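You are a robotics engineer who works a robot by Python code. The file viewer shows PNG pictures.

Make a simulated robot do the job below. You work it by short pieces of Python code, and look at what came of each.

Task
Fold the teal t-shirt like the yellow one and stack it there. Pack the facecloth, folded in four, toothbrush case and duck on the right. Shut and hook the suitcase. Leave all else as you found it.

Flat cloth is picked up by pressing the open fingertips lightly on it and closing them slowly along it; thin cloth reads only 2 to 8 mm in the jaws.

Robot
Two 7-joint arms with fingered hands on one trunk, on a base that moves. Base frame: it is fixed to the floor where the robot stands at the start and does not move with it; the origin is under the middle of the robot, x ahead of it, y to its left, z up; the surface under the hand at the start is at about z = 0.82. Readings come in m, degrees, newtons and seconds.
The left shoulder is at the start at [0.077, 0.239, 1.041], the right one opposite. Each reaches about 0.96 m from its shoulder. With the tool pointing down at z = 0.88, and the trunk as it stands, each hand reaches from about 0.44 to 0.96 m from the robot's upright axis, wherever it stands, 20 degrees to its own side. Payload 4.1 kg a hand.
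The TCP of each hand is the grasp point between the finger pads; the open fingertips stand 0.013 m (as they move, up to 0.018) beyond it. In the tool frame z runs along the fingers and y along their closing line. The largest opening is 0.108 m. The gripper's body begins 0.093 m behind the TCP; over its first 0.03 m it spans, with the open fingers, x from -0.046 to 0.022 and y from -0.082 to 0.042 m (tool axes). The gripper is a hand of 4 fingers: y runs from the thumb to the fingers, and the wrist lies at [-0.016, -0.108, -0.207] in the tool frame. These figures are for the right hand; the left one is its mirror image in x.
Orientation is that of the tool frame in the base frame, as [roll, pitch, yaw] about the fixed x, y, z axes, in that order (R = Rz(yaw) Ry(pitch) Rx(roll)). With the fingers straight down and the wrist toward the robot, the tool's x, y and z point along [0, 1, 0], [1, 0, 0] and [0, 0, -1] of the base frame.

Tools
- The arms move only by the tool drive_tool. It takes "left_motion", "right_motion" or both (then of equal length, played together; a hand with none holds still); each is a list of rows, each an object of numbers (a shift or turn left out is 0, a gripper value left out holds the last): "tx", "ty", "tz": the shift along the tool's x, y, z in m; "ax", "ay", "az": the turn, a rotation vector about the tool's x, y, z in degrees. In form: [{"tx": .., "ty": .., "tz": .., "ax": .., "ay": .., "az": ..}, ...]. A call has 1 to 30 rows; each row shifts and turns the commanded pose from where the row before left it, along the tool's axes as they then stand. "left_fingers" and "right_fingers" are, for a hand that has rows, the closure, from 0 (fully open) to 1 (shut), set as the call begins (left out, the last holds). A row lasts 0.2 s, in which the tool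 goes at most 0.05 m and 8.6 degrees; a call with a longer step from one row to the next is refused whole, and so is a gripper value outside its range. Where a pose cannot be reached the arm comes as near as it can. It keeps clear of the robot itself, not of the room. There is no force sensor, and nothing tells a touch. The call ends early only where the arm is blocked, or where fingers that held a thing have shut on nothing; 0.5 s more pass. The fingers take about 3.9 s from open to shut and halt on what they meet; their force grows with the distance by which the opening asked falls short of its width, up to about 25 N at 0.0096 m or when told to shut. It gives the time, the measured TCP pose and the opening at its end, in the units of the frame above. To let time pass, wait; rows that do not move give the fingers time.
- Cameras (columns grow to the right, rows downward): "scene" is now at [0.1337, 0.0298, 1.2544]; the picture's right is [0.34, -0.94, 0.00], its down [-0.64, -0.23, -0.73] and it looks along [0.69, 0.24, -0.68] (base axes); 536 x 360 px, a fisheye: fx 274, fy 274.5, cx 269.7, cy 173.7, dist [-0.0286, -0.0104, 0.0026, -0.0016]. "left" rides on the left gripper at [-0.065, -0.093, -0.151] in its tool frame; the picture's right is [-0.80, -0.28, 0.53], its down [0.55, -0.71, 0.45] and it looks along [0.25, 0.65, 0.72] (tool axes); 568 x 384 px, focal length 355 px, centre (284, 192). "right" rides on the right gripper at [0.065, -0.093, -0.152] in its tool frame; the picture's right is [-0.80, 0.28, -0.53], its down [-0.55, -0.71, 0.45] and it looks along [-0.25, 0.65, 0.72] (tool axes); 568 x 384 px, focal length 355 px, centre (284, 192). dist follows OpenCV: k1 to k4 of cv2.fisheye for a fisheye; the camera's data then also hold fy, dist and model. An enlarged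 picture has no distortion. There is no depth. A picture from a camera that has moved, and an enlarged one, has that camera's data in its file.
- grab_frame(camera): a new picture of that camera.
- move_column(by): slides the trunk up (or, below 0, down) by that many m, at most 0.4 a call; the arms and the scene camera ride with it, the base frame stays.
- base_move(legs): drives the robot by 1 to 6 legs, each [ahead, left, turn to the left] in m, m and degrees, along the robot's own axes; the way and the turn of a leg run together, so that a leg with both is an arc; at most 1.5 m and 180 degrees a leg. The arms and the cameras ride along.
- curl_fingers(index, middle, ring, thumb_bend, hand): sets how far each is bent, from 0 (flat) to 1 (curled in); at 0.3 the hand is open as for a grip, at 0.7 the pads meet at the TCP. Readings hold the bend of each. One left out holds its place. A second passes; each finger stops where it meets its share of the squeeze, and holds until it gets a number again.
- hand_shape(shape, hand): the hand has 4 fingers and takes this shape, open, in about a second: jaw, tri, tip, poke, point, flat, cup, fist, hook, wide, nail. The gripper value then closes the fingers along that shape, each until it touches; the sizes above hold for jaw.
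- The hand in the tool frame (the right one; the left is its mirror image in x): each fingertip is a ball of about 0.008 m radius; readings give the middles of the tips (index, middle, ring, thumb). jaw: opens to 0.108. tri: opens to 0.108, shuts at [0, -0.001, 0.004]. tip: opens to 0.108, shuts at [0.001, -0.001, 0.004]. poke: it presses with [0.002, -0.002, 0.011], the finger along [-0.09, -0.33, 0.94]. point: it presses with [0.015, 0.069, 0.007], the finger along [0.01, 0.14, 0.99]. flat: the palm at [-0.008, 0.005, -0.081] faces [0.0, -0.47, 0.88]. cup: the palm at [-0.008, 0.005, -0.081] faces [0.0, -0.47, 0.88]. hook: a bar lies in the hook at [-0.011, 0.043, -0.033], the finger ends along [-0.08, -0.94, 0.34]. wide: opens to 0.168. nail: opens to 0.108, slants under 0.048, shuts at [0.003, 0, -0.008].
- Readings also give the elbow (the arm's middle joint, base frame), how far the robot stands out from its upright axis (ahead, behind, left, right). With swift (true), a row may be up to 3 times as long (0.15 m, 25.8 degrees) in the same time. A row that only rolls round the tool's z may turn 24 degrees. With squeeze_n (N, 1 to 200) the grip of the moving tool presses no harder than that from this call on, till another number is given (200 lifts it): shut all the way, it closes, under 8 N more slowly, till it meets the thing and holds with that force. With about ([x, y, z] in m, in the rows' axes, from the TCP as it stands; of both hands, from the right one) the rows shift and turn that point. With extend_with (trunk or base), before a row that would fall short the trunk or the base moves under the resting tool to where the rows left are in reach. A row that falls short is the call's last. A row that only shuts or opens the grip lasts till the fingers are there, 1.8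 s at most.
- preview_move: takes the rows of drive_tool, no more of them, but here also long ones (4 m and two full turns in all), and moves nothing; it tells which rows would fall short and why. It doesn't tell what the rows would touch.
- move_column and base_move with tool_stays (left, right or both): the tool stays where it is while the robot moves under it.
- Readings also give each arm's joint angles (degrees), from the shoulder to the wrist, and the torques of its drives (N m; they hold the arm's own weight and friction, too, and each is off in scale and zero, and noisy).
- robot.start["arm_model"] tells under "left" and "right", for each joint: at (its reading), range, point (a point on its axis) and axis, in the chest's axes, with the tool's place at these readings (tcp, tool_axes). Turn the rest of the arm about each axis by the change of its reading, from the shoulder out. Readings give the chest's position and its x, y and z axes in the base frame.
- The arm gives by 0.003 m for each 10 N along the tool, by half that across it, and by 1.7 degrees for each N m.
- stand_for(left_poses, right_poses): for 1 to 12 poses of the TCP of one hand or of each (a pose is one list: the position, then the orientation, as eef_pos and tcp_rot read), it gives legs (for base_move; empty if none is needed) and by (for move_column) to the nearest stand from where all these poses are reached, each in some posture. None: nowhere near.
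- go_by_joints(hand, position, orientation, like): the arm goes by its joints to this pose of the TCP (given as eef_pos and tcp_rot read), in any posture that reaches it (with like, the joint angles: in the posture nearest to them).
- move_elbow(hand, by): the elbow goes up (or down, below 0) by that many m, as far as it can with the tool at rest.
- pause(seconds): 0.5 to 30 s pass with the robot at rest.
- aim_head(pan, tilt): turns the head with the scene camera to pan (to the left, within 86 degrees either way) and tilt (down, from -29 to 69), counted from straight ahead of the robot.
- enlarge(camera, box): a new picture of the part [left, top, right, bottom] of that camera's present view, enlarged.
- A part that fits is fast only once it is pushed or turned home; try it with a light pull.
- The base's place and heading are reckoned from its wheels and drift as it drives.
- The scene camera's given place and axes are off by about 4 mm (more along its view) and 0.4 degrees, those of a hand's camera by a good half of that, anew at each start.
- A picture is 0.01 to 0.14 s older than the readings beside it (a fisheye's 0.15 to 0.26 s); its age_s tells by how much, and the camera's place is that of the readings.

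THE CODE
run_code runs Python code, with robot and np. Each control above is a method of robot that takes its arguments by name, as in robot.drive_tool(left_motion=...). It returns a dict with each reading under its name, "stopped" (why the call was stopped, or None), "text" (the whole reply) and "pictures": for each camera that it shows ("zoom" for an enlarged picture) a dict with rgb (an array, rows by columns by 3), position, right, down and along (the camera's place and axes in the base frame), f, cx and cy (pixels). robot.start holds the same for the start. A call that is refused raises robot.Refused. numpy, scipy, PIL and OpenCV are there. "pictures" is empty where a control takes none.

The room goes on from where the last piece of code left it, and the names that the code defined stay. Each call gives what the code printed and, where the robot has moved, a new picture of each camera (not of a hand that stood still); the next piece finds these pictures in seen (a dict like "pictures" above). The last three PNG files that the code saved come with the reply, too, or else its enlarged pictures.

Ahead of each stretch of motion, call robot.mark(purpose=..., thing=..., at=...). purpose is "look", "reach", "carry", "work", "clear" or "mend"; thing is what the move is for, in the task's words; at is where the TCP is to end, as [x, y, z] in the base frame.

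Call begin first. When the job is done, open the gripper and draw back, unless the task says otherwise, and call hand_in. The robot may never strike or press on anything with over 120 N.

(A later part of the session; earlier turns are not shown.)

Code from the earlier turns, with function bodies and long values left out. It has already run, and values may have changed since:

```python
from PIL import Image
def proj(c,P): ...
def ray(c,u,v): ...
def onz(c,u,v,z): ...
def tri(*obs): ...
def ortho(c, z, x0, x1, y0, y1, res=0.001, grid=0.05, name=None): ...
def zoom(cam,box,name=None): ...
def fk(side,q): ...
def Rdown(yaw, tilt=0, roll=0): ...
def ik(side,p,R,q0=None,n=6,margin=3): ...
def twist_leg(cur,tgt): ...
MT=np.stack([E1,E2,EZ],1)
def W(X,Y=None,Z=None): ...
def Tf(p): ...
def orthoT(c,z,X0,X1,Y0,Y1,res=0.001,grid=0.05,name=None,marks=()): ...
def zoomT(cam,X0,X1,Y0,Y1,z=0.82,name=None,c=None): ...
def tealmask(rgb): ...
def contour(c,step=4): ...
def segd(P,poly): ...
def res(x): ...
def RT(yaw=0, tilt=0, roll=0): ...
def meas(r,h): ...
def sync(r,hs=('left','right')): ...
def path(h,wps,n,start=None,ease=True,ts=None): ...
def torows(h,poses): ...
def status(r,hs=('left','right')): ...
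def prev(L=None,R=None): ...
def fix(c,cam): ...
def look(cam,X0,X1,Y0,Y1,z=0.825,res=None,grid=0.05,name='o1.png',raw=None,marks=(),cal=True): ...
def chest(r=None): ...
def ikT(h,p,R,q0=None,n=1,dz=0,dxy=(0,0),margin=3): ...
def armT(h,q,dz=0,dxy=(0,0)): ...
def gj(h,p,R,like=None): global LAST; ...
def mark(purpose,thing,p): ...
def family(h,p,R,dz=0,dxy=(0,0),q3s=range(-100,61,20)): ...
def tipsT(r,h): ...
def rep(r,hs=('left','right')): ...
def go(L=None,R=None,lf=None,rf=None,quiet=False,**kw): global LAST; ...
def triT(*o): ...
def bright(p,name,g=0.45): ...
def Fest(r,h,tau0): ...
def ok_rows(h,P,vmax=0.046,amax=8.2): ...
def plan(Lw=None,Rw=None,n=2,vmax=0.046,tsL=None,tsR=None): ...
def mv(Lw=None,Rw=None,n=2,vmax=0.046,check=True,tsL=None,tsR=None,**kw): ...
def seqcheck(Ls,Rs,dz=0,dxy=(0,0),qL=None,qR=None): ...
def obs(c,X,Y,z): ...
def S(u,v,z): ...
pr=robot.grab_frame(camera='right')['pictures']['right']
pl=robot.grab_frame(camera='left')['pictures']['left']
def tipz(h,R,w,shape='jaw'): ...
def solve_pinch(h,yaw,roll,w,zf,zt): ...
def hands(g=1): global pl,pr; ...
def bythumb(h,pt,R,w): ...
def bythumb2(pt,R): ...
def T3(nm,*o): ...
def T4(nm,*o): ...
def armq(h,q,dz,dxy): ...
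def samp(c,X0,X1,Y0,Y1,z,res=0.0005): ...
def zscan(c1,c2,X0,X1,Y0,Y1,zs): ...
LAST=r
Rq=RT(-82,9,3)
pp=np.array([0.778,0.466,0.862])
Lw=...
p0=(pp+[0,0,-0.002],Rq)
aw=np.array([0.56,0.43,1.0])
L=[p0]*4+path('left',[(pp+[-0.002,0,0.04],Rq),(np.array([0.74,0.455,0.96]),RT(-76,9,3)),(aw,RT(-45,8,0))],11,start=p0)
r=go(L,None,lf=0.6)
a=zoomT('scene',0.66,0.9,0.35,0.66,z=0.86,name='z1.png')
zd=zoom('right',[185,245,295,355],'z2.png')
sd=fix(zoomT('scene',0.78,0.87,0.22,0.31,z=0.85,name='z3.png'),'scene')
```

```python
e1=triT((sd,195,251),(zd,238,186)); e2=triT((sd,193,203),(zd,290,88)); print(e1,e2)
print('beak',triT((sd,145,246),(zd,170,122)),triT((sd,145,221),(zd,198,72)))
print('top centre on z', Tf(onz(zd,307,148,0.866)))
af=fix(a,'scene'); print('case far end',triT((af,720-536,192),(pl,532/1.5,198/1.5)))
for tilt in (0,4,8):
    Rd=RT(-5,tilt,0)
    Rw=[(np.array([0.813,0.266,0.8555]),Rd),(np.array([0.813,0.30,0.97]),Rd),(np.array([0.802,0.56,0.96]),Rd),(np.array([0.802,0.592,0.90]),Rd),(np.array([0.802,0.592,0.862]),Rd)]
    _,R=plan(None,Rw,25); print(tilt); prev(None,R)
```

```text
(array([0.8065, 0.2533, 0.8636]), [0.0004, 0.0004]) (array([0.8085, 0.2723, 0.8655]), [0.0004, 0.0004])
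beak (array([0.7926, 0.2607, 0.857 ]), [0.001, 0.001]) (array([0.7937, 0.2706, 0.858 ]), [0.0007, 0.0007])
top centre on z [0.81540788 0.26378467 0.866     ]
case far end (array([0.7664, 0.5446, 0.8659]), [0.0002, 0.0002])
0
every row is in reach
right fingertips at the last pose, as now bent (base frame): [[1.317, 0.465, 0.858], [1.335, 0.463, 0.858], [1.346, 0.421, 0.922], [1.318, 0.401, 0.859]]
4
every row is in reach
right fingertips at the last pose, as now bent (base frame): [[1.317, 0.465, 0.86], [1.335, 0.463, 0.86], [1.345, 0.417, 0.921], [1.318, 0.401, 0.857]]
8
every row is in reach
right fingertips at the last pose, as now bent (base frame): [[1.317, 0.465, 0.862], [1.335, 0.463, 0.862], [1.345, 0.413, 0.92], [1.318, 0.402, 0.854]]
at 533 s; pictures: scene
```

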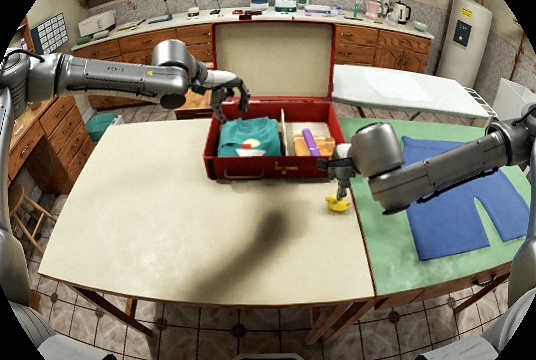

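```python
Rd=RT(-5,4,0); gd=np.array([0.8128,0.2608,0.8575])
mark('reach','duck',gd)
r=mv(Rw=[(gd+[0,0,0.015],Rd),(gd,Rd)],n=5,rf=0.58,quiet=True); rep(r,['right'])
r=go(None,[(gd,Rd)]*6,rf=1.0,squeeze_n=8); rep(r,['right']); print(tipsT(r,'right').round(4))
mark('carry','duck',(0.802,0.578,0.864))
r=mv(Rw=[(gd+[0,0.005,0.04],Rd)],n=4); rep(r,['right'])
hands()
```

```text
right z 0.8571 err [ 1.1  1.2 -0.4] tips [0.0085, 0.029, 0.0038] [-0.0033, -0.0312, 0.0028] tipz [0.8554 0.852 ] w 0.0459 tq [16.91, 6.86, 9.27, 2.1, -1.59, -0.14, 0.17]
t 538.1 stopped None chest 1.169
  right T [0.8138 0.2618 0.8575] err [1. 1. 0.] rot [-0.2  0.  -0.1] w 0.0175 elbow [1.13 0.08 1.18] q [77.3, 60.4, -105.9, 134.1, 22.2, -75.8, 116.0]
right z 0.8575 err [1. 1. 0.] tips [0.0103, 0.014, 0.0038] [-0.0005, -0.0209, 0.0028] tipz [0.8547 0.8532] w 0.0175 tq [16.65, 6.69, 8.62, 2.3, -1.37, -0.21, 0.11]
[[0.8047 0.2769 0.8547]
 [0.8238 0.2762 0.8553]
 [0.8392 0.2483 0.9273]
 [0.8125 0.2412 0.8532]]
t 539.4 stopped None chest 1.169
  right T [0.8137 0.2671 0.8974] err [ 0.9  1.3 -0.1] rot [-0.2  0.  -0.1] w 0.0181 elbow [1.14 0.08 1.21] q [81.0, 62.8, -103.0, 136.4, 28.1, -76.3, 113.5]
right z 0.8974 err [ 0.9  1.3 -0.1] tips [0.0103, 0.014, 0.0038] [-0.0005, -0.0209, 0.0028] tipz [0.8946 0.8931] w 0.0181 tq [17.5, 6.74, 9.85, 1.94, -1.5, -0.33, 0.18]
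at 539 s; pictures: scene, right, hands.png
```

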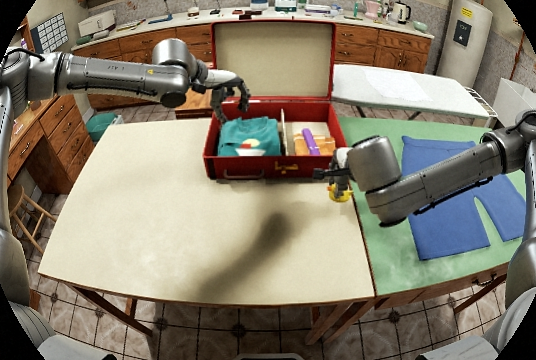

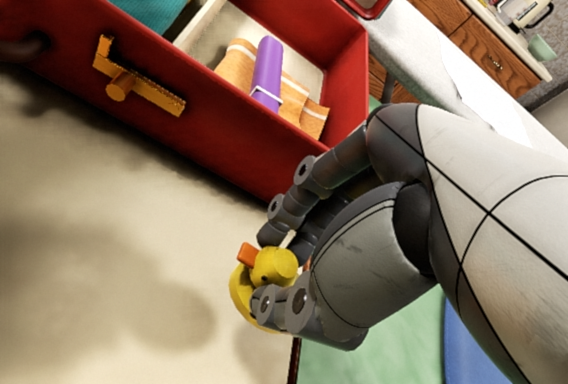

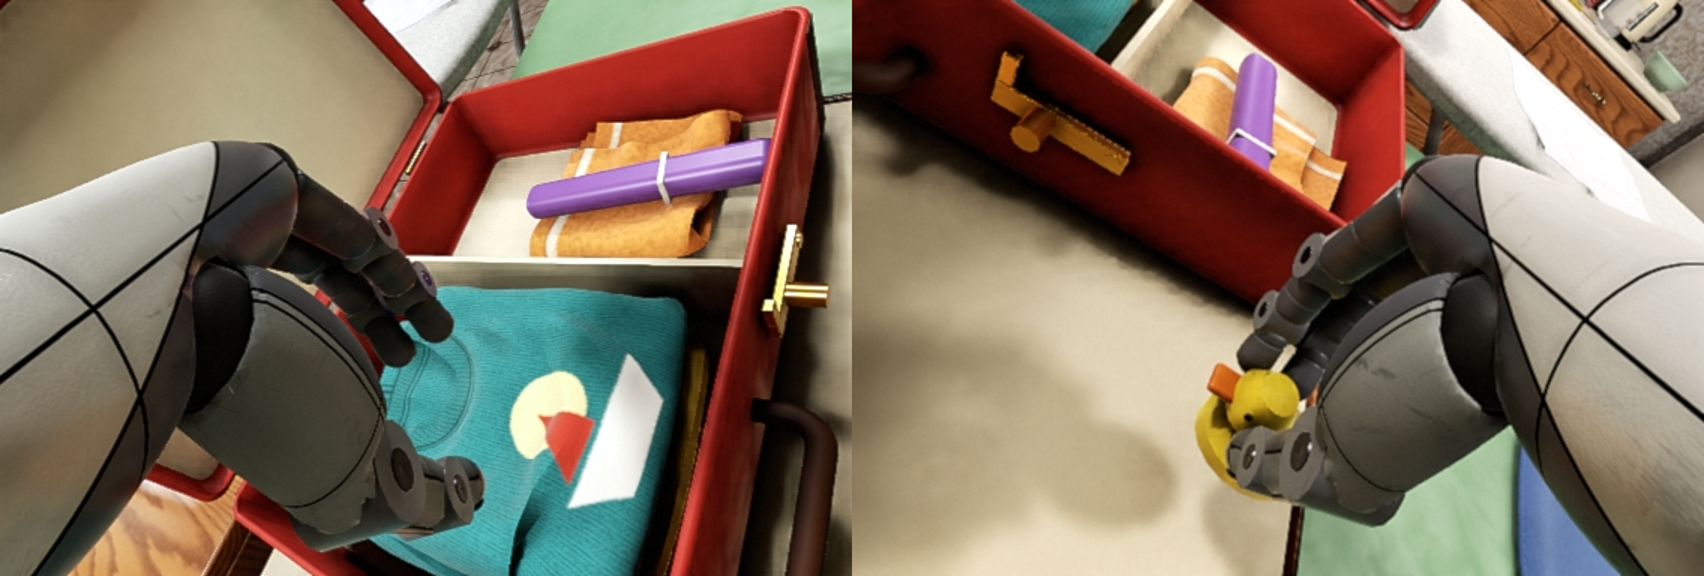

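```python
pd_=np.array([0.801,0.579,0.8645])
Rw=[(np.array([0.812,0.30,0.962]),Rd),(np.array([0.806,0.44,0.975]),Rd),(np.array([0.801,0.565,0.94]),Rd),(pd_+[0,0,0.03],Rd),(pd_,Rd)]
r=mv(Rw=Rw,n=18); rep(r,['right'])
hands()
a=zoomT('scene',0.70,0.9,0.48,0.68,z=0.86,name='z1.png')
```

```text
t 543.4 stopped None chest 1.172
  right T [0.8014 0.581  0.8634] err [ 0.4  2.  -1.1] rot [-0.2 -0.1 -0.1] w 0.0181 elbow [0.97 0.17 1.16] q [82.7, 33.9, -99.8, 63.4, 56.0, -43.5, 76.7]
right z 0.8634 err [ 0.4  2.  -1.1] tips [0.0103, 0.014, 0.0038] [-0.0005, -0.0209, 0.0028] tipz [0.8606 0.8591] w 0.0181 tq [26.84, 8.02, 9.19, -2.42, -1.26, 0.45, 0.07]
at 543 s; pictures: scene, right, hands.png, z1.png
```

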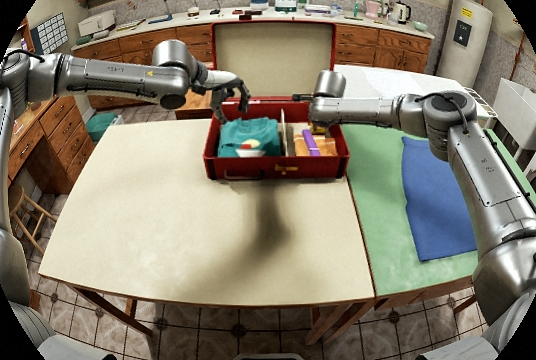

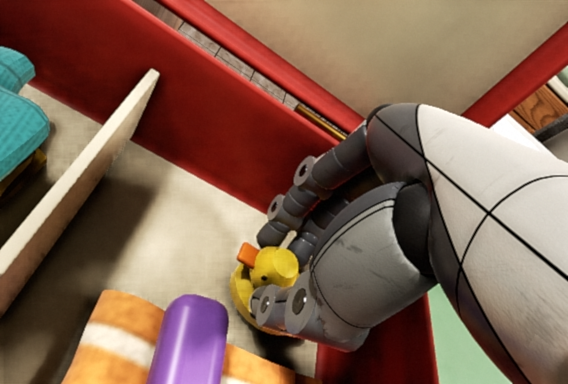

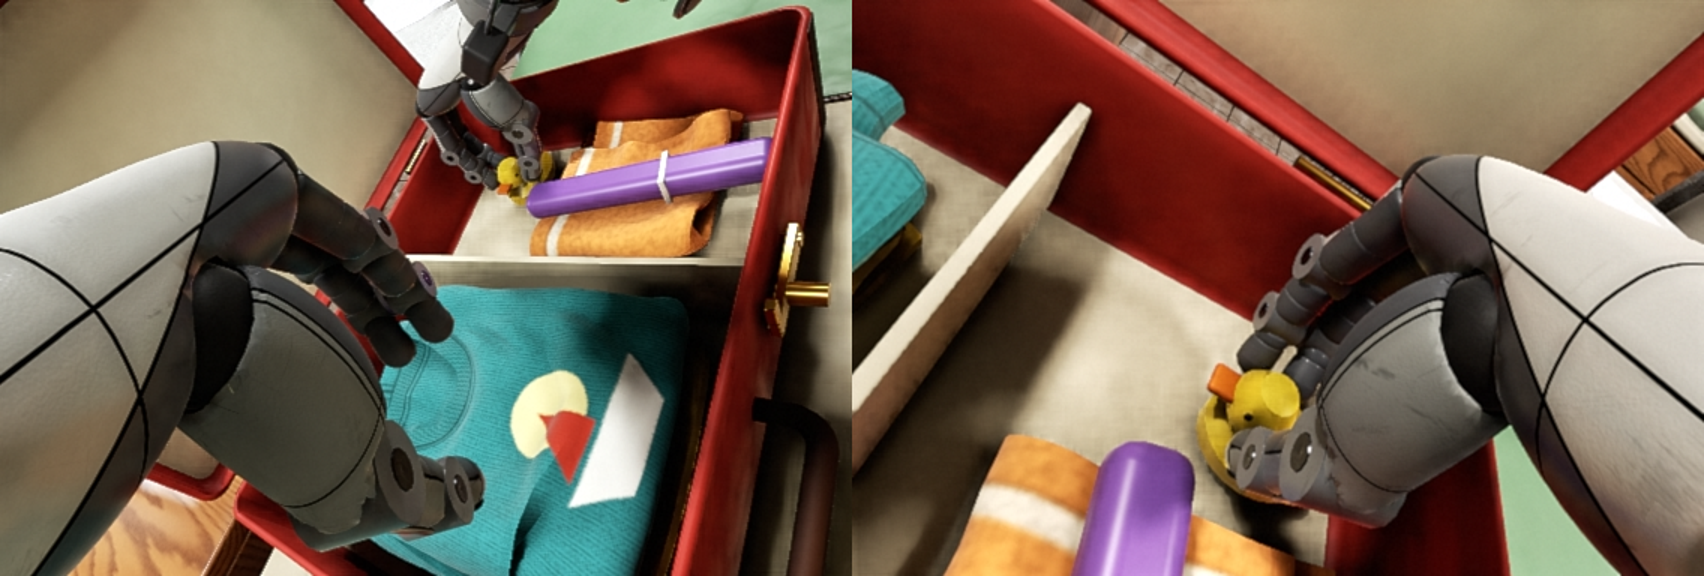

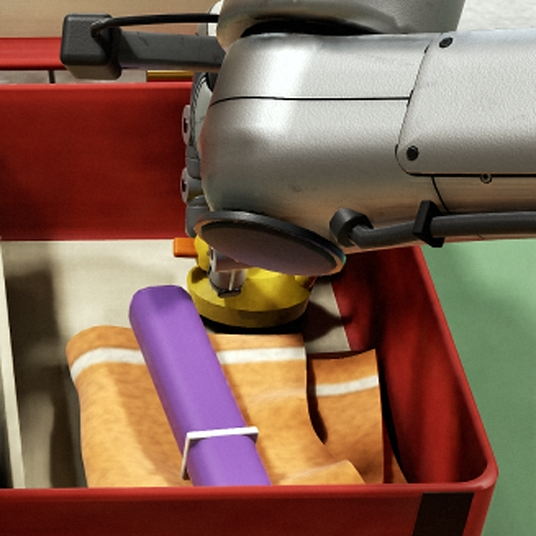

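```python
p0=(pd_+[0,0,-0.002],Rd)
r=go(None,[p0]*2,quiet=True); rep(r,['right'])
aw=np.array([0.80,0.52,0.98])
mark('clear','duck',aw)
R=[p0]*4+path('right',[(pd_+[0,-0.001,0.035],Rd),(aw,RT(0,10,0))],7,start=p0)
r=go(None,R,rf=0.64)
hands()
a=zoomT('scene',0.45,0.9,0.33,0.7,z=0.86,name='z1.png')
b=zoom('scene',[195,5,355,115],'z2.png')
```

```text
right z 0.8621 err [ 0.4  1.6 -0.4] tips [0.0103, 0.014, 0.0038] [-0.0005, -0.0209, 0.0028] tipz [0.8593 0.8578] w 0.0186 tq [26.15, 8.57, 8.57, -2.68, -1.05, 0.31, 0.02]
t 548.9 stopped None chest 1.17
  right T [0.8005 0.5211 0.9797] err [ 0.5  1.1 -0.3] rot [ 0.1 -0.   0. ] w 0.0386 elbow [1.05 0.13 1.24] q [90.2, 49.9, -97.9, 91.6, 47.2, -50.9, 85.2]
at 549 s; pictures: scene, right, hands.png, z1.png, z2.png
```

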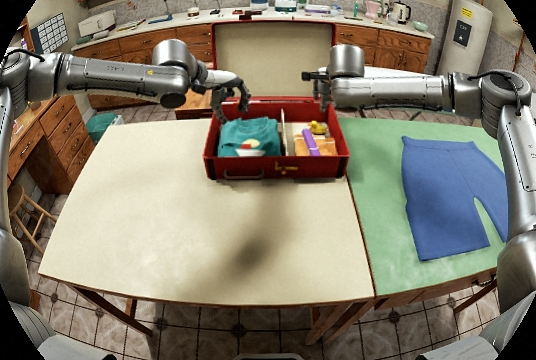

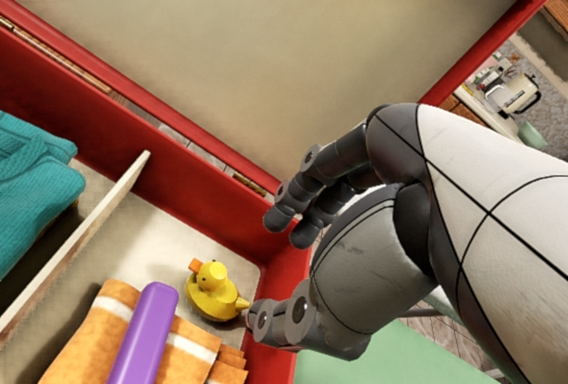

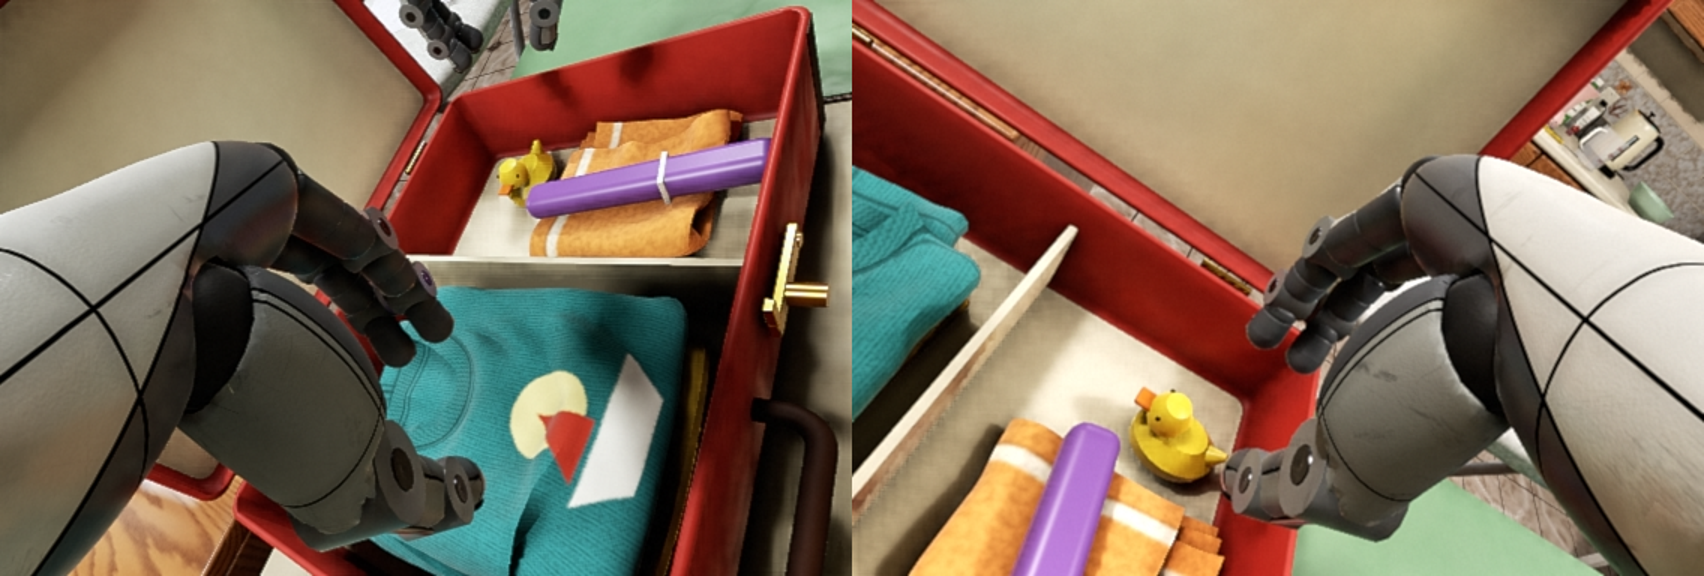

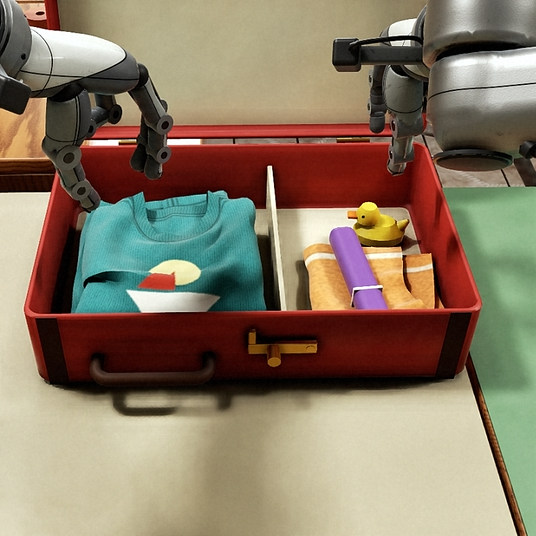

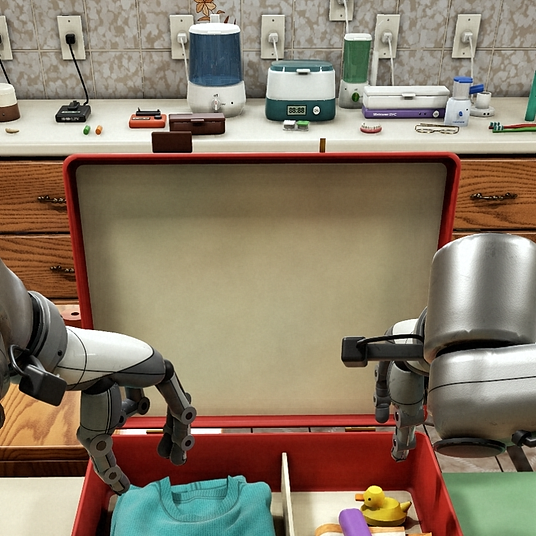

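```python
sc=robot.grab_frame(camera='scene')['pictures']['scene']
t1=zoom('scene',[228,8,268,42]); t2=zoom('scene',[272,8,312,42]); t3=zoom('scene',[266,152,306,186])
Image.fromarray(np.hstack([t1['rgb'],t2['rgb'],t3['rgb']])).save('z1.png')
hk=zoom('left',[488,135,568,235]); hg=zoom('left',[245,50,325,130]); hr=zoom('right',[205,150,295,210])
Image.fromarray(np.hstack([hk['rgb'],hg['rgb'],hr['rgb']])).save('z2.png')
hs=zoom('scene',[290,85,335,115]); hs2=zoom('scene',[208,85,253,115])
Image.fromarray(np.hstack([hs2['rgb'],hs['rgb']])).save('z3.png')
```

```text
at 549 s; pictures: z1.png, z2.png, z3.png
```

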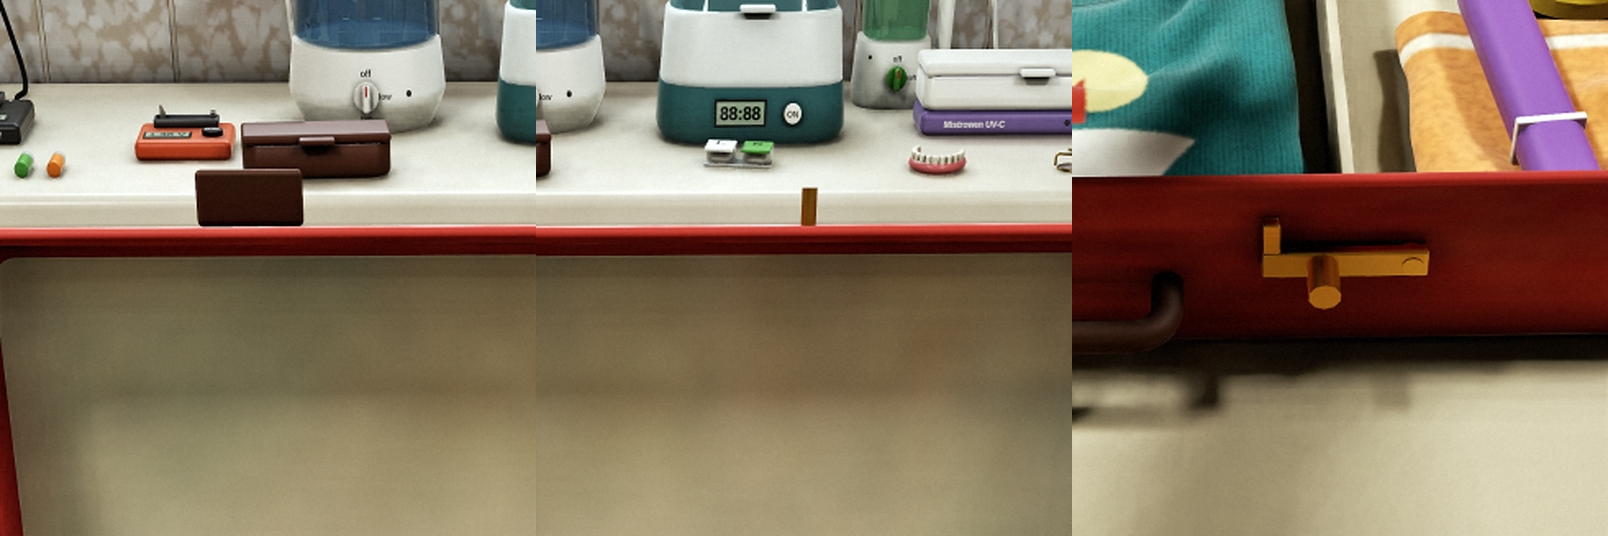

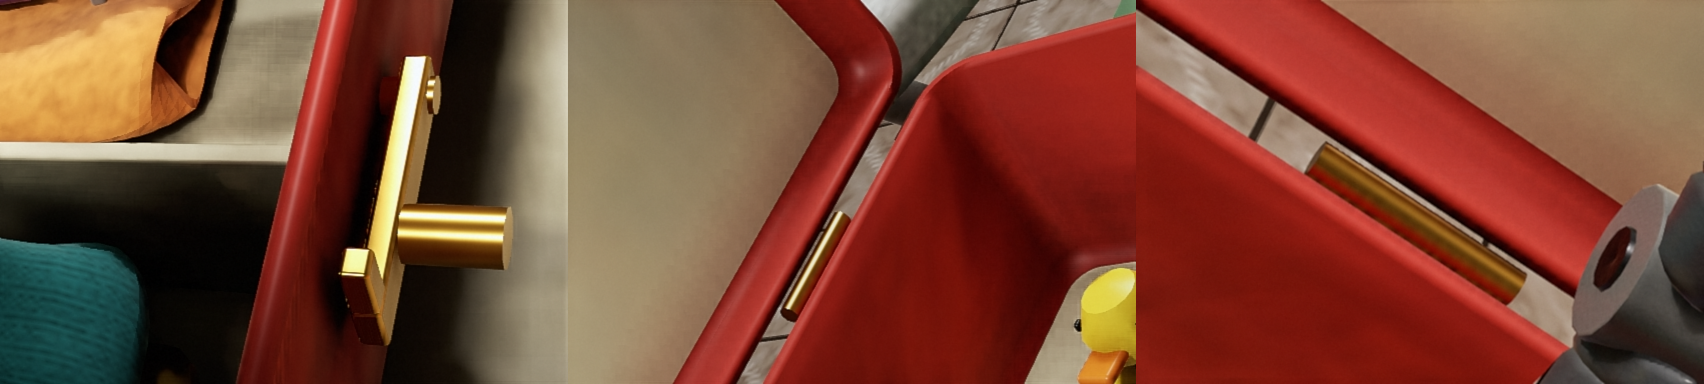

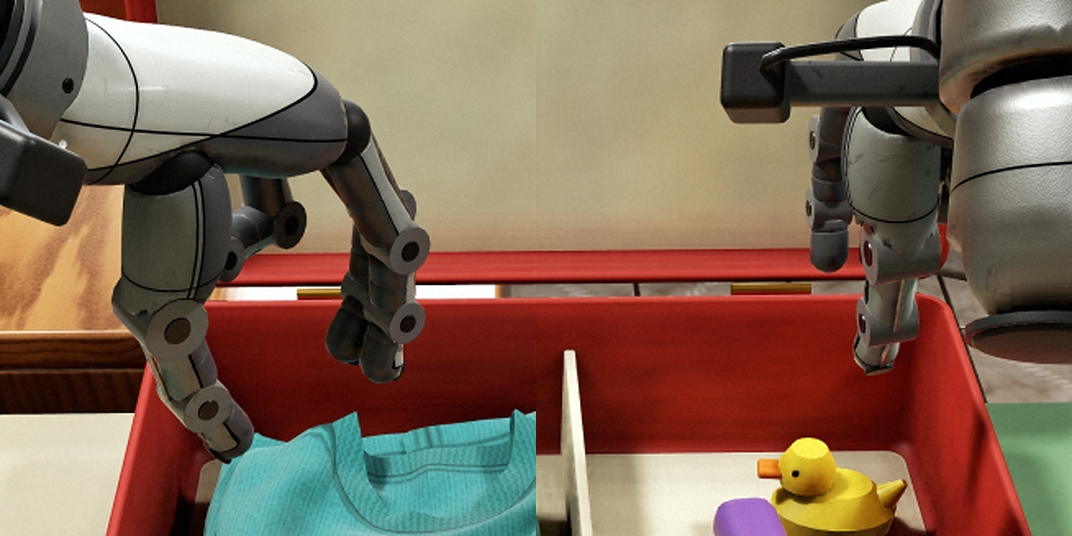

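```python
t1f,t2f,t3f,hsf,hs2f=[fix(x,'scene') for x in (t1,t2,t3,hs,hs2)]
print('hinge L end',triT((hg,788-568,315),(hr,1316-1136,160),(hsf,731-536,289)))
print('hinge R end',triT((hg,842-568,215),(hr,1516-1136,290),(hsf,811-536,288)))
print('pivot',triT((hk,437,95),(t3f,1414-1072,267)))
print('knob end',triT((hk,509,237),(t3f,1324-1072,297)))
print('knob base top',triT((hk,400,222),(t3f,1323-1072,256)))
print('tip',triT((hk,355,258),(t3f,1271-1072,221)))
print('corner',triT((hk,388,340),(t3f,1264-1072,276)))
print('arm end top',triT((hk,428,57),(t3f,1429-1072,251)))
print('left hinge',Tf(onz(hs2f,298,294,0.914)))
Image.fromarray(pl['rgb']).resize((1136,768)).save('z1.png'); Image.fromarray(pr['rgb']).resize((1136,768)).save('z2.png')
```

```text
hinge L end (array([0.7681, 0.6514, 0.906 ]), [0.0022, 0.0031, 0.0018])
hinge R end (array([0.8033, 0.6494, 0.908 ]), [0.0022, 0.0024, 0.0011])
pivot (array([0.722 , 0.3611, 0.8696]), [0.0002, 0.0002])
knob end (array([0.6887, 0.3451, 0.8703]), [0.0004, 0.0004])
knob base top (array([0.6885, 0.3617, 0.8744]), [0.0001, 0.0001])
tip (array([0.6697, 0.3634, 0.8907]), [0.0006, 0.0006])
corner (array([0.6675, 0.3615, 0.8648]), [0.0005, 0.0005])
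arm end top (array([0.727 , 0.3627, 0.876 ]), [0.0, 0.0])
left hinge [0.52977857 0.63203731 0.914     ]
at 549 s; pictures: z1.png, z2.png
```

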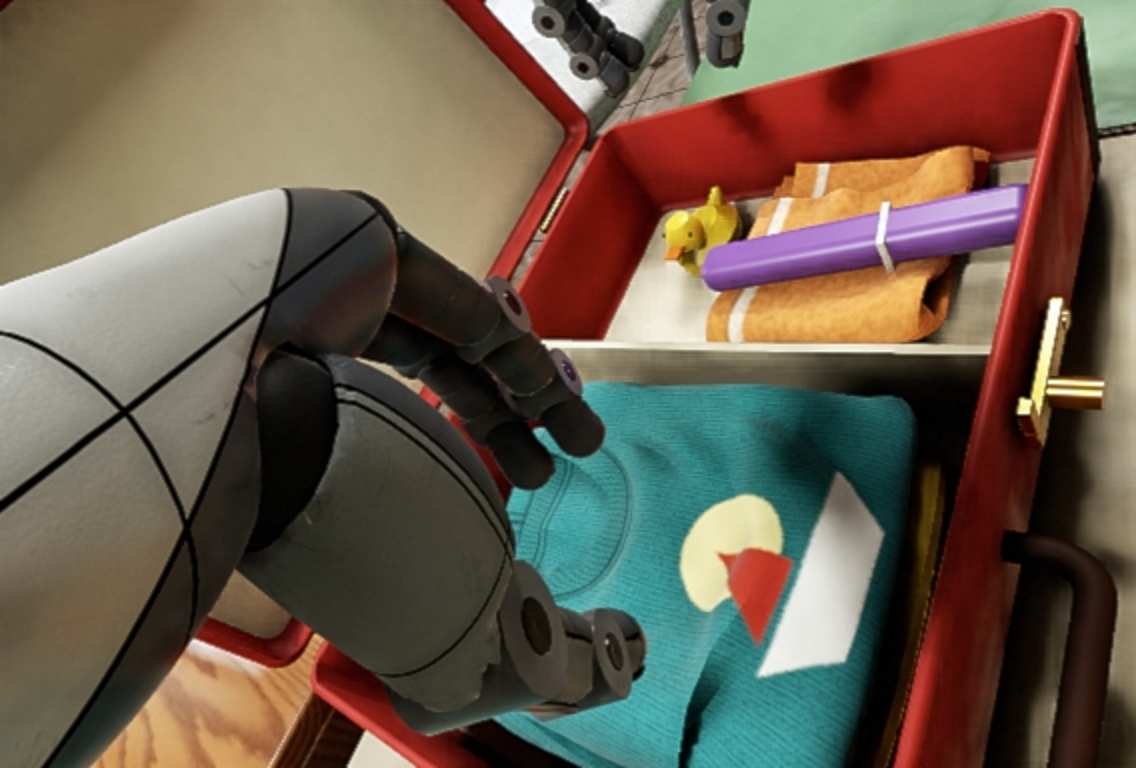

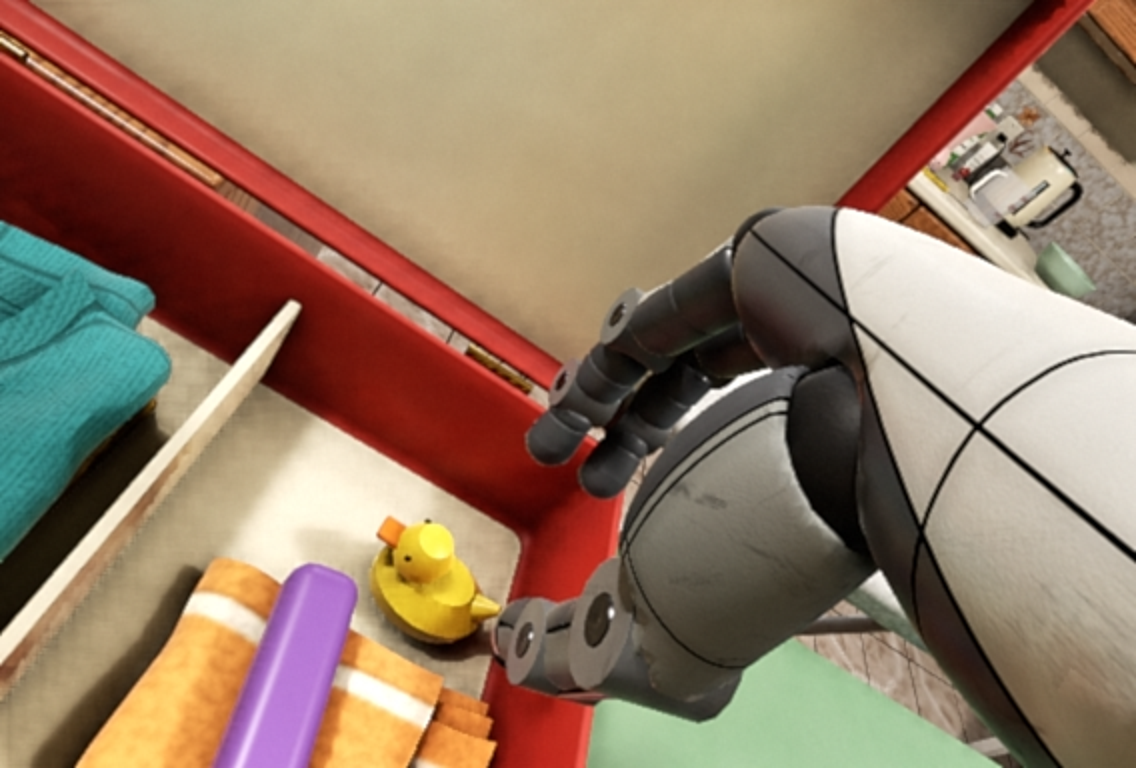

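```python
HY=lambda X:0.649+(X-0.785)*np.tan(np.radians(1.1)); HZ=0.907
def rayT(c,u,v): return Tf(c['position']),MT.T@ray(c,u,v)
def oncyl(c,u,v,Rr):
    o,d=rayT(c,u,v); ts=np.linspace(0.3,1.3,4000); P=o+ts[:,None]*d
    rad=np.hypot(P[:,1]-HY(P[:,0]),P[:,2]-HZ); i=np.where(np.diff(np.sign(rad-Rr)))[0]
    return [(P[j].round(4),round(np.degrees(np.arctan2(P[j,2]-HZ,-(P[j,1]-HY(P[j,0])))),1)) for j in i]
def onlid(c,u,v,ang,off=0):
    o,d=rayT(c,u,v); a_=np.radians(ang); n=np.array([0,np.sin(a_),np.cos(a_)]); e=np.array([0,-np.cos(a_),np.sin(a_)])
    h=np.array([0.6,HY(0.6),HZ]); t=((h-o)@n+off)/(d@n); P=o+t*d; return P.round(4),round((P-h)@e,4)
print('edge',oncyl(t1f,250,227,0.279))
# lid right side edge seen by left cam and right cam: X known ~0.868
for c_,pts in ((pl,[(590/2,125/2),(545/2,65/2),(486/2,2/2)]),(pr,[(880/2,207/2),(1090/2,8/2)])):
    for u,v in pts:
        o,d=rayT(c_,u,v); P=o+d*(0.866-o[0])/d[0]; print(P.round(3),round(np.degrees(np.arctan2(P[2]-HZ,-(P[1]-HY(P[0])))),1))
bf=fix(b,'scene')
for ang in (100,103,106,109):
    print(ang,'corners',onlid(bf,64,160,ang),onlid(bf,461,160,ang),'edge',onlid(t1f,250,227,ang))
```

```text
edge []
[0.866 0.663 0.911] 162.0
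[0.866 0.664 0.964] 103.6
[0.866 0.675 1.016] 102.4
[0.866 0.685 1.056] 103.0
[0.866 0.697 1.143] 101.1
100 corners (array([0.4681, 0.6933, 1.1786]), np.float64(0.2757)) (array([0.8594, 0.6933, 1.1785]), np.float64(0.2757)) edge (array([0.575 , 0.6943, 1.1841]), np.float64(0.2813))
103 corners (array([0.4651, 0.7074, 1.1752]), np.float64(0.2753)) (array([0.8628, 0.7074, 1.1752]), np.float64(0.2752)) edge (array([0.5737, 0.7086, 1.1807]), np.float64(0.2809))
106 corners (array([0.462 , 0.7214, 1.1719]), np.float64(0.2755)) (array([0.8662, 0.7214, 1.1718]), np.float64(0.2755)) edge (array([0.5724, 0.723 , 1.1774]), np.float64(0.2813))
109 corners (array([0.459 , 0.7355, 1.1685]), np.float64(0.2766)) (array([0.8696, 0.7355, 1.1685]), np.float64(0.2765)) edge (array([0.5711, 0.7374, 1.1741]), np.float64(0.2825))
at 549 s; pictures: none, as the robot has not moved
```

```python
for off in (0.004,0.012,0.02):
    print(off,onlid(t1f,197,171,103,off),onlid(t1f,302,170,103,off),'peg',onlid(t2f,809-536,188,103,off))
def lidpose(X,ang,rad,off,rel,yaw=1.1):
    a_=np.radians(ang); n=np.array([0,np.sin(a_),np.cos(a_)]); e=np.array([0,-np.cos(a_),np.sin(a_)])
    return np.array([X,HY(X),HZ])+rad*e+off*n, RT(yaw,rel,0)
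# pinch on the tab with the fingers along -e: tilt = 90-ang (+ extra)
for extra in (0,20,35,50):
  for dz in (0,0.08):
    q=LAST['left_joint angles']; out=[]
    for ang in (103,90,75,60,45,30,15,0):
        tilt=min(90-ang+extra,80)
        p,R=lidpose(0.573,ang,0.295,0.01,tilt); e,q=ikT('left',p,R,q,dz=dz); out.append((ang,round(e,3),int(q[3]),int(q[5])))
    print(extra,dz,out)
```

```text
0.004 (array([0.5545, 0.7165, 1.197 ]), np.float64(0.2986)) (array([0.5938, 0.7166, 1.1973]), np.float64(0.2989)) peg (array([0.7234, 0.7153, 1.192 ]), np.float64(0.2934))
0.012 (array([0.5537, 0.7243, 1.1954]), np.float64(0.2987)) (array([0.5932, 0.7244, 1.1957]), np.float64(0.299)) peg (array([0.7241, 0.7232, 1.1903]), np.float64(0.2935))
0.02 (array([0.5528, 0.7322, 1.1937]), np.float64(0.2989)) (array([0.5927, 0.7322, 1.194 ]), np.float64(0.2992)) peg (array([0.7247, 0.731 , 1.1886]), np.float64(0.2936))
0 0 [(103, np.float64(0.119), 21, -52), (90, np.float64(0.045), 21, -57), (75, np.float64(0.0), 68, -55), (60, np.float64(0.0), 99, -63), (45, np.float64(0.0), 114, -78), (30, np.float64(0.0), 117, -95), (15, np.float64(0.0), 106, -107), (0, np.float64(0.0), 94, -111)]
0 0.08 [(103, np.float64(0.11), 21, -49), (90, np.float64(0.034), 21, -54), (75, np.float64(0.0), 73, -48), (60, np.float64(0.0), 100, -61), (45, np.float64(0.0), 111, -79), (30, np.float64(0.0), 110, -96), (15, np.float64(0.0), 96, -108), (0, np.float64(0.0), 80, -111)]
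20 0 [(103, np.float64(0.071), 21, -41), (90, np.float64(0.0), 34, -46), (75, np.float64(0.0), 82, -57), (60, np.float64(0.0), 102, -71), (45, np.float64(0.0), 109, -85), (30, np.float64(0.0), 104, -98), (15, np.float64(0.0), 102, -103), (0, np.float64(0.0), 93, -105)]
20 0.08 [(103, np.float64(0.062), 21, -38), (90, np.float64(0.0), 46, -41), (75, np.float64(0.0), 83, -56), (60, np.float64(0.0), 99, -72), (45, np.float64(0.0), 103, -87), (30, np.float64(0.0), 95, -100), (15, np.float64(0.0), 91, -104), (0, np.float64(0.0), 79, -105)]
35 0 [(103, np.float64(0.037), 20, -31), (90, np.float64(0.0), 42, -51), (75, np.float64(0.0), 76, -50), (60, np.float64(0.0), 93, -36), (45, np.float64(0.0), 95, -7), (30, np.float64(0.0), 100, -11), (15, np.float64(0.0), 98, -23), (0, np.float64(0.0), 91, -33)]
35 0.08 [(103, np.float64(0.03), 20, -27), (90, np.float64(0.0), 60, -40), (75, np.float64(0.0), 84, -59), (60, np.float64(0.0), 95, -79), (45, np.float64(0.0), 94, -96), (30, np.float64(0.0), 96, -103), (15, np.float64(0.0), 91, -108), (0, np.float64(0.0), 80, -108)]
50 0 [(103, np.float64(0.008), 20, -19), (90, np.float64(0.0), 63, -37), (75, np.float64(0.0), 85, -65), (60, np.float64(0.0), 95, -93), (45, np.float64(0.0), 105, -105), (30, np.float64(0.0), 107, -111), (15, np.float64(0.0), 103, -111), (0, np.float64(0.0), 94, -111)]
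50 0.08 [(103, np.float64(0.003), 19, -15), (90, np.float64(0.0), 63, -41), (75, np.float64(0.0), 83, -71), (60, np.float64(0.0), 91, -98), (45, np.float64(0.0), 99, -110), (30, np.float64(0.0), 98, -111), (15, np.float64(0.0), 92, -111), (0, np.float64(0.0), 81, -111)]
at 549 s; pictures: none, as the robot has not moved
```

```python
def lidpt(X,ang,e_,n_):
    a_=np.radians(ang); n=np.array([0,np.sin(a_),np.cos(a_)]); e=np.array([0,-np.cos(a_),np.sin(a_)])
    return np.array([X,HY(X),HZ])+e_*e+n_*n
Ft=np.array([0,0.011,0.004]); Tt=np.array([0.005,-0.055,0.002])
def byF(ang,e_,n_,tilt,yaw=-3,X=0.574):
    R=RT(yaw,tilt,0); return lidpt(X,ang,e_,n_)-MT.T@R@Ft,R
def byT(ang,e_,n_,tilt,yaw=-3,X=0.574):
    R=RT(yaw,tilt,0); return lidpt(X,ang,e_,n_)-MT.T@R@Tt,R
seq=[(np.array([0.565,0.52,1.12]),RT(-22,35,0)),byF(103,0.322,-0.04,60),byF(103,0.320,0.028,60),byF(103,0.294,0.028,58),byF(96,0.293,0.026,44),byF(88,0.292,0.026,28),byF(78,0.29,0.026,27),
     byT(60,0.268,-0.01,36),byT(45,0.272,-0.01,42),byT(30,0.276,-0.01,47),byT(15,0.282,-0.008,52),byT(0,0.294,0.0,55)]
for p,R in seq: print(p.round(3))
prev(seq,None)
q=LAST['left_joint angles']
for p,R in seq:
    e,q=ikT('left',p,R,q); print(round(e,3),q.round(0),armq('left',q,0,(0,0)))
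```

```text
[0.565 0.52  1.12 ]
[0.574 0.669 1.222]
[0.574 0.735 1.205]
[0.574 0.729 1.18 ]
[0.573 0.691 1.191]
[0.573 0.649 1.198]
[0.573 0.598 1.195]
[0.581 0.545 1.168]
[0.581 0.485 1.131]
[0.581 0.437 1.078]
[0.581 0.402 1.017]
[0.581 0.381 0.953]
left hand would fall short: row 3 (row 3: the arm is stretched; short by 0.007 m and 0.0 degrees; another posture of the arm reaches the last pose; with extend_with the robot looks for a place from which the rows are in reach)
left fingertips at the last pose, as now bent (base frame): [[1.093, 0.259, 0.974], [1.075, 0.262, 0.974], [1.047, 0.191, 0.981], [1.077, 0.227, 0.926]]
0.0 [ 87.  54. -87.  96.  19. -35.  87.] [[0.21, 0.12, 1.24], [0.47, 0.33, 1.23]]
0.0 [ 88.  33. -82.  55. -12. -38. 110.] [[0.34, 0.17, 1.2], [0.55, 0.44, 1.23]]
0.003 [  96.   15. -144.   10.    1.  -13.  161.] [[0.45, 0.18, 1.19], [0.54, 0.5, 1.21]]
0.0 [  98.   17. -144.   21.    1.  -18.  160.] [[0.44, 0.18, 1.22], [0.55, 0.5, 1.2]]
0.0 [ 112.   24. -144.   47.   24.  -17.  140.] [[0.42, 0.16, 1.32], [0.55, 0.47, 1.26]]
0.0 [ 119.   26. -138.   57.   77.  -19.   86.] [[0.43, 0.14, 1.37], [0.55, 0.46, 1.33]]
0.0 [ 125.   32. -138.   74.   59.  -23.  105.] [[0.4, 0.11, 1.41], [0.55, 0.41, 1.33]]
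0.0 [ 125.   39. -138.   91.   24.  -37.  135.] [[0.36, 0.1, 1.42], [0.55, 0.34, 1.27]]
0.0 [ 123.   42. -137.  106.   12.  -56.  144.] [[0.34, 0.1, 1.41], [0.55, 0.27, 1.21]]
0.0 [ 118.   41. -137.  115.    3.  -73.  149.] [[0.33, 0.12, 1.38], [0.55, 0.21, 1.14]]
0.0 [ 109.   36. -139.  117.   -3.  -88.  153.] [[0.35, 0.15, 1.32], [0.55, 0.17, 1.06]]
0.0 [ 101.   31. -141.  115.   -7.  -98.  156.] [[0.36, 0.17, 1.26], [0.55, 0.15, 0.98]]
at 549 s; pictures: scene
```

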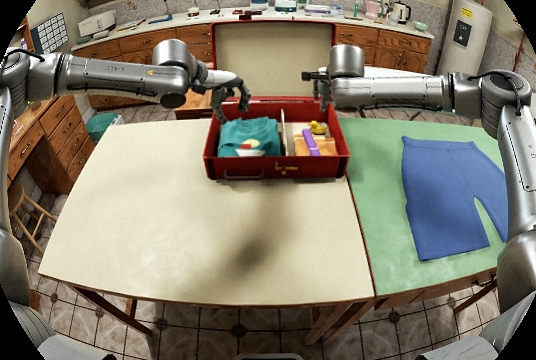

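```python
mark('reach','suitcase lid',byF(103,0.322,-0.05,48)[0])
r=robot.base_move(legs=[[0,0,-10]]); LAST=r; sync(r); status(r)
print(r['robot x, y, heading'],Tf(np.r_[r['robot x, y, heading'][:2],0]))
r=robot.curl_fingers(index=0.68,middle=0.68,thumb_bend=0.34,hand='left'); LAST=r
print(r['left_fingertips'],r['left_bend'])
ft=np.array(r['left_fingertips']); Ft=ft[:2].mean(0); Tt=ft[3]
ps=look('scene',0.45,0.9,0.28,0.73,z=0.907,name='o1.png')
seq=[(np.array([0.62,0.53,1.12]),RT(-28,30,0)),byF(103,0.322,-0.05,48,-6),byF(103,0.320,0.028,48,-6),byF(103,0.294,0.028,46,-6),byF(96,0.293,0.026,36,-6),byF(88,0.292,0.026,26,-5),byF(78,0.29,0.026,27,-4),
     byT(60,0.268,-0.01,36),byT(45,0.272,-0.01,42),byT(30,0.276,-0.01,47),byT(15,0.282,-0.008,52),byT(0,0.294,0.0,55)]
prev(seq,None)
```

```text
t 550.1 stopped None chest 1.17
  left T [0.6881 0.4337 0.9999] err [0. 0. 0.] rot [0. 0. 0.] w 0.0429 elbow [0.3  0.17 1.31] q [101.2, 55.1, -107.5, 102.8, 75.2, -21.2, 38.3]
  right T [0.9412 0.4813 0.9798] err [0. 0. 0.] rot [0. 0. 0.] w 0.0386 elbow [1.12 0.06 1.24] q [90.2, 49.9, -97.9, 91.6, 47.3, -50.8, 85.1]
[1.0884, -0.4419, 74.9] [ 0.64689122 -0.29865619  0.        ]
[[-0.0087, 0.0113, 0.0049], [0.0091, 0.0117, 0.0037], [0.0266, -0.0077, -0.0603], [0.0076, -0.0555, 0.0037]] [0.67, 0.68, 0.95, 0.33]
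every row is in reach
left fingertips at the last pose, as now bent (base frame): [[1.095, 0.248, 0.961], [1.077, 0.25, 0.961], [1.051, 0.19, 0.982], [1.074, 0.211, 0.907]]
at 552 s; pictures: scene, right, left, o1.png
```

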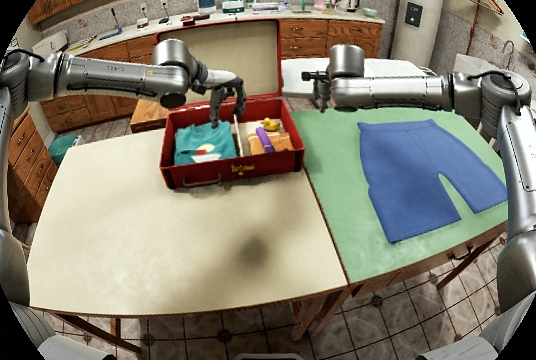

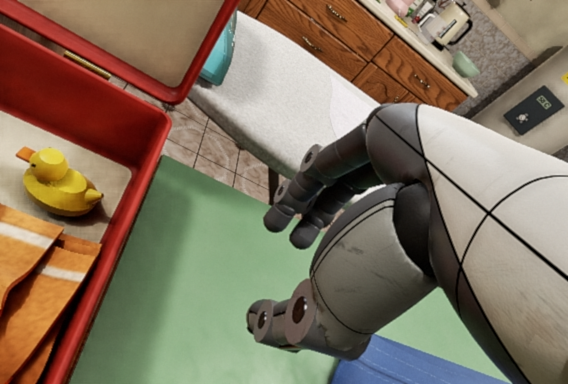

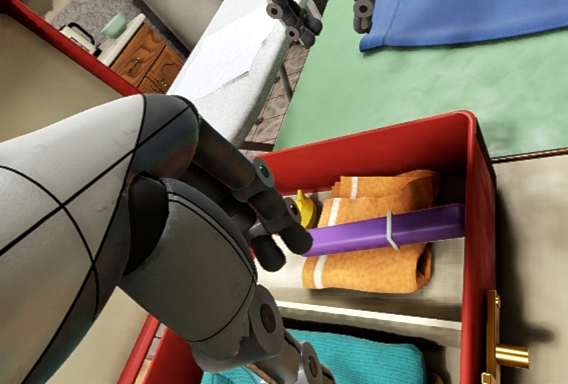

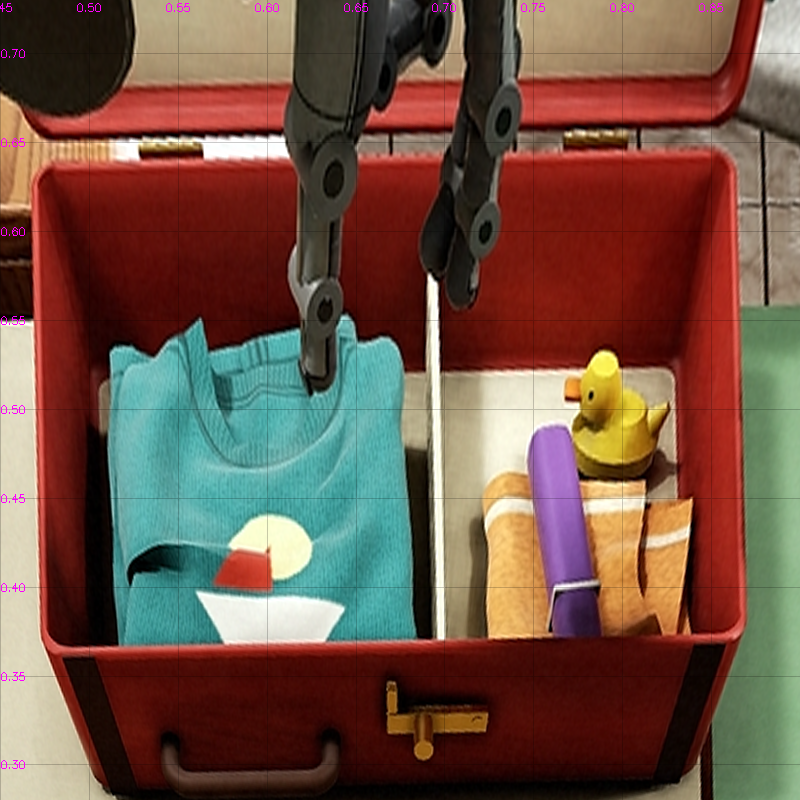

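```python
Lw=[(np.array([0.62,0.53,1.12]),RT(-28,30,0)),byF(103,0.322,-0.05,48,-6)]
Rw=[(np.array([0.91,0.36,0.99]),RT(25,14,-8)),(np.array([0.84,0.27,0.98]),RT(55,20,-25))]
r=mv(Lw,Rw,n=14)
print(r['left_fingertips'],tipsT(r,'left').round(4))
hands()
st=zoomT('scene',0.50,0.76,0.70,0.74,z=1.19,name='z1.png')
```

```text
t 555.8 stopped None chest 1.169
  left T [0.5748 0.6575 1.2258] err [ 1.7 -0.3 -0.5] rot [0.1 0.1 0.2] w 0.054 elbow [0.3  0.19 1.23] q [86.6, 52.6, -78.6, 75.9, 12.3, -44.2, 88.7]
  right T [0.8408 0.2705 0.9802] err [0.8 0.5 0.2] rot [-0.2 -0.   0.1] w 0.0386 elbow [ 1.22 -0.06  1.22] q [78.7, 70.9, -97.2, 128.4, 5.1, -23.2, 56.5]
[[-0.0087, 0.0113, 0.0049], [0.0096, 0.0093, 0.0046], [0.0266, -0.0077, -0.0603], [0.0076, -0.0555, 0.0037]] [[0.5846 0.6677 1.2309]
 [0.5663 0.6681 1.2296]
 [0.5432 0.6107 1.2606]
 [0.5634 0.6241 1.1822]]
at 556 s; pictures: scene, right, left, hands.png, z1.png
```

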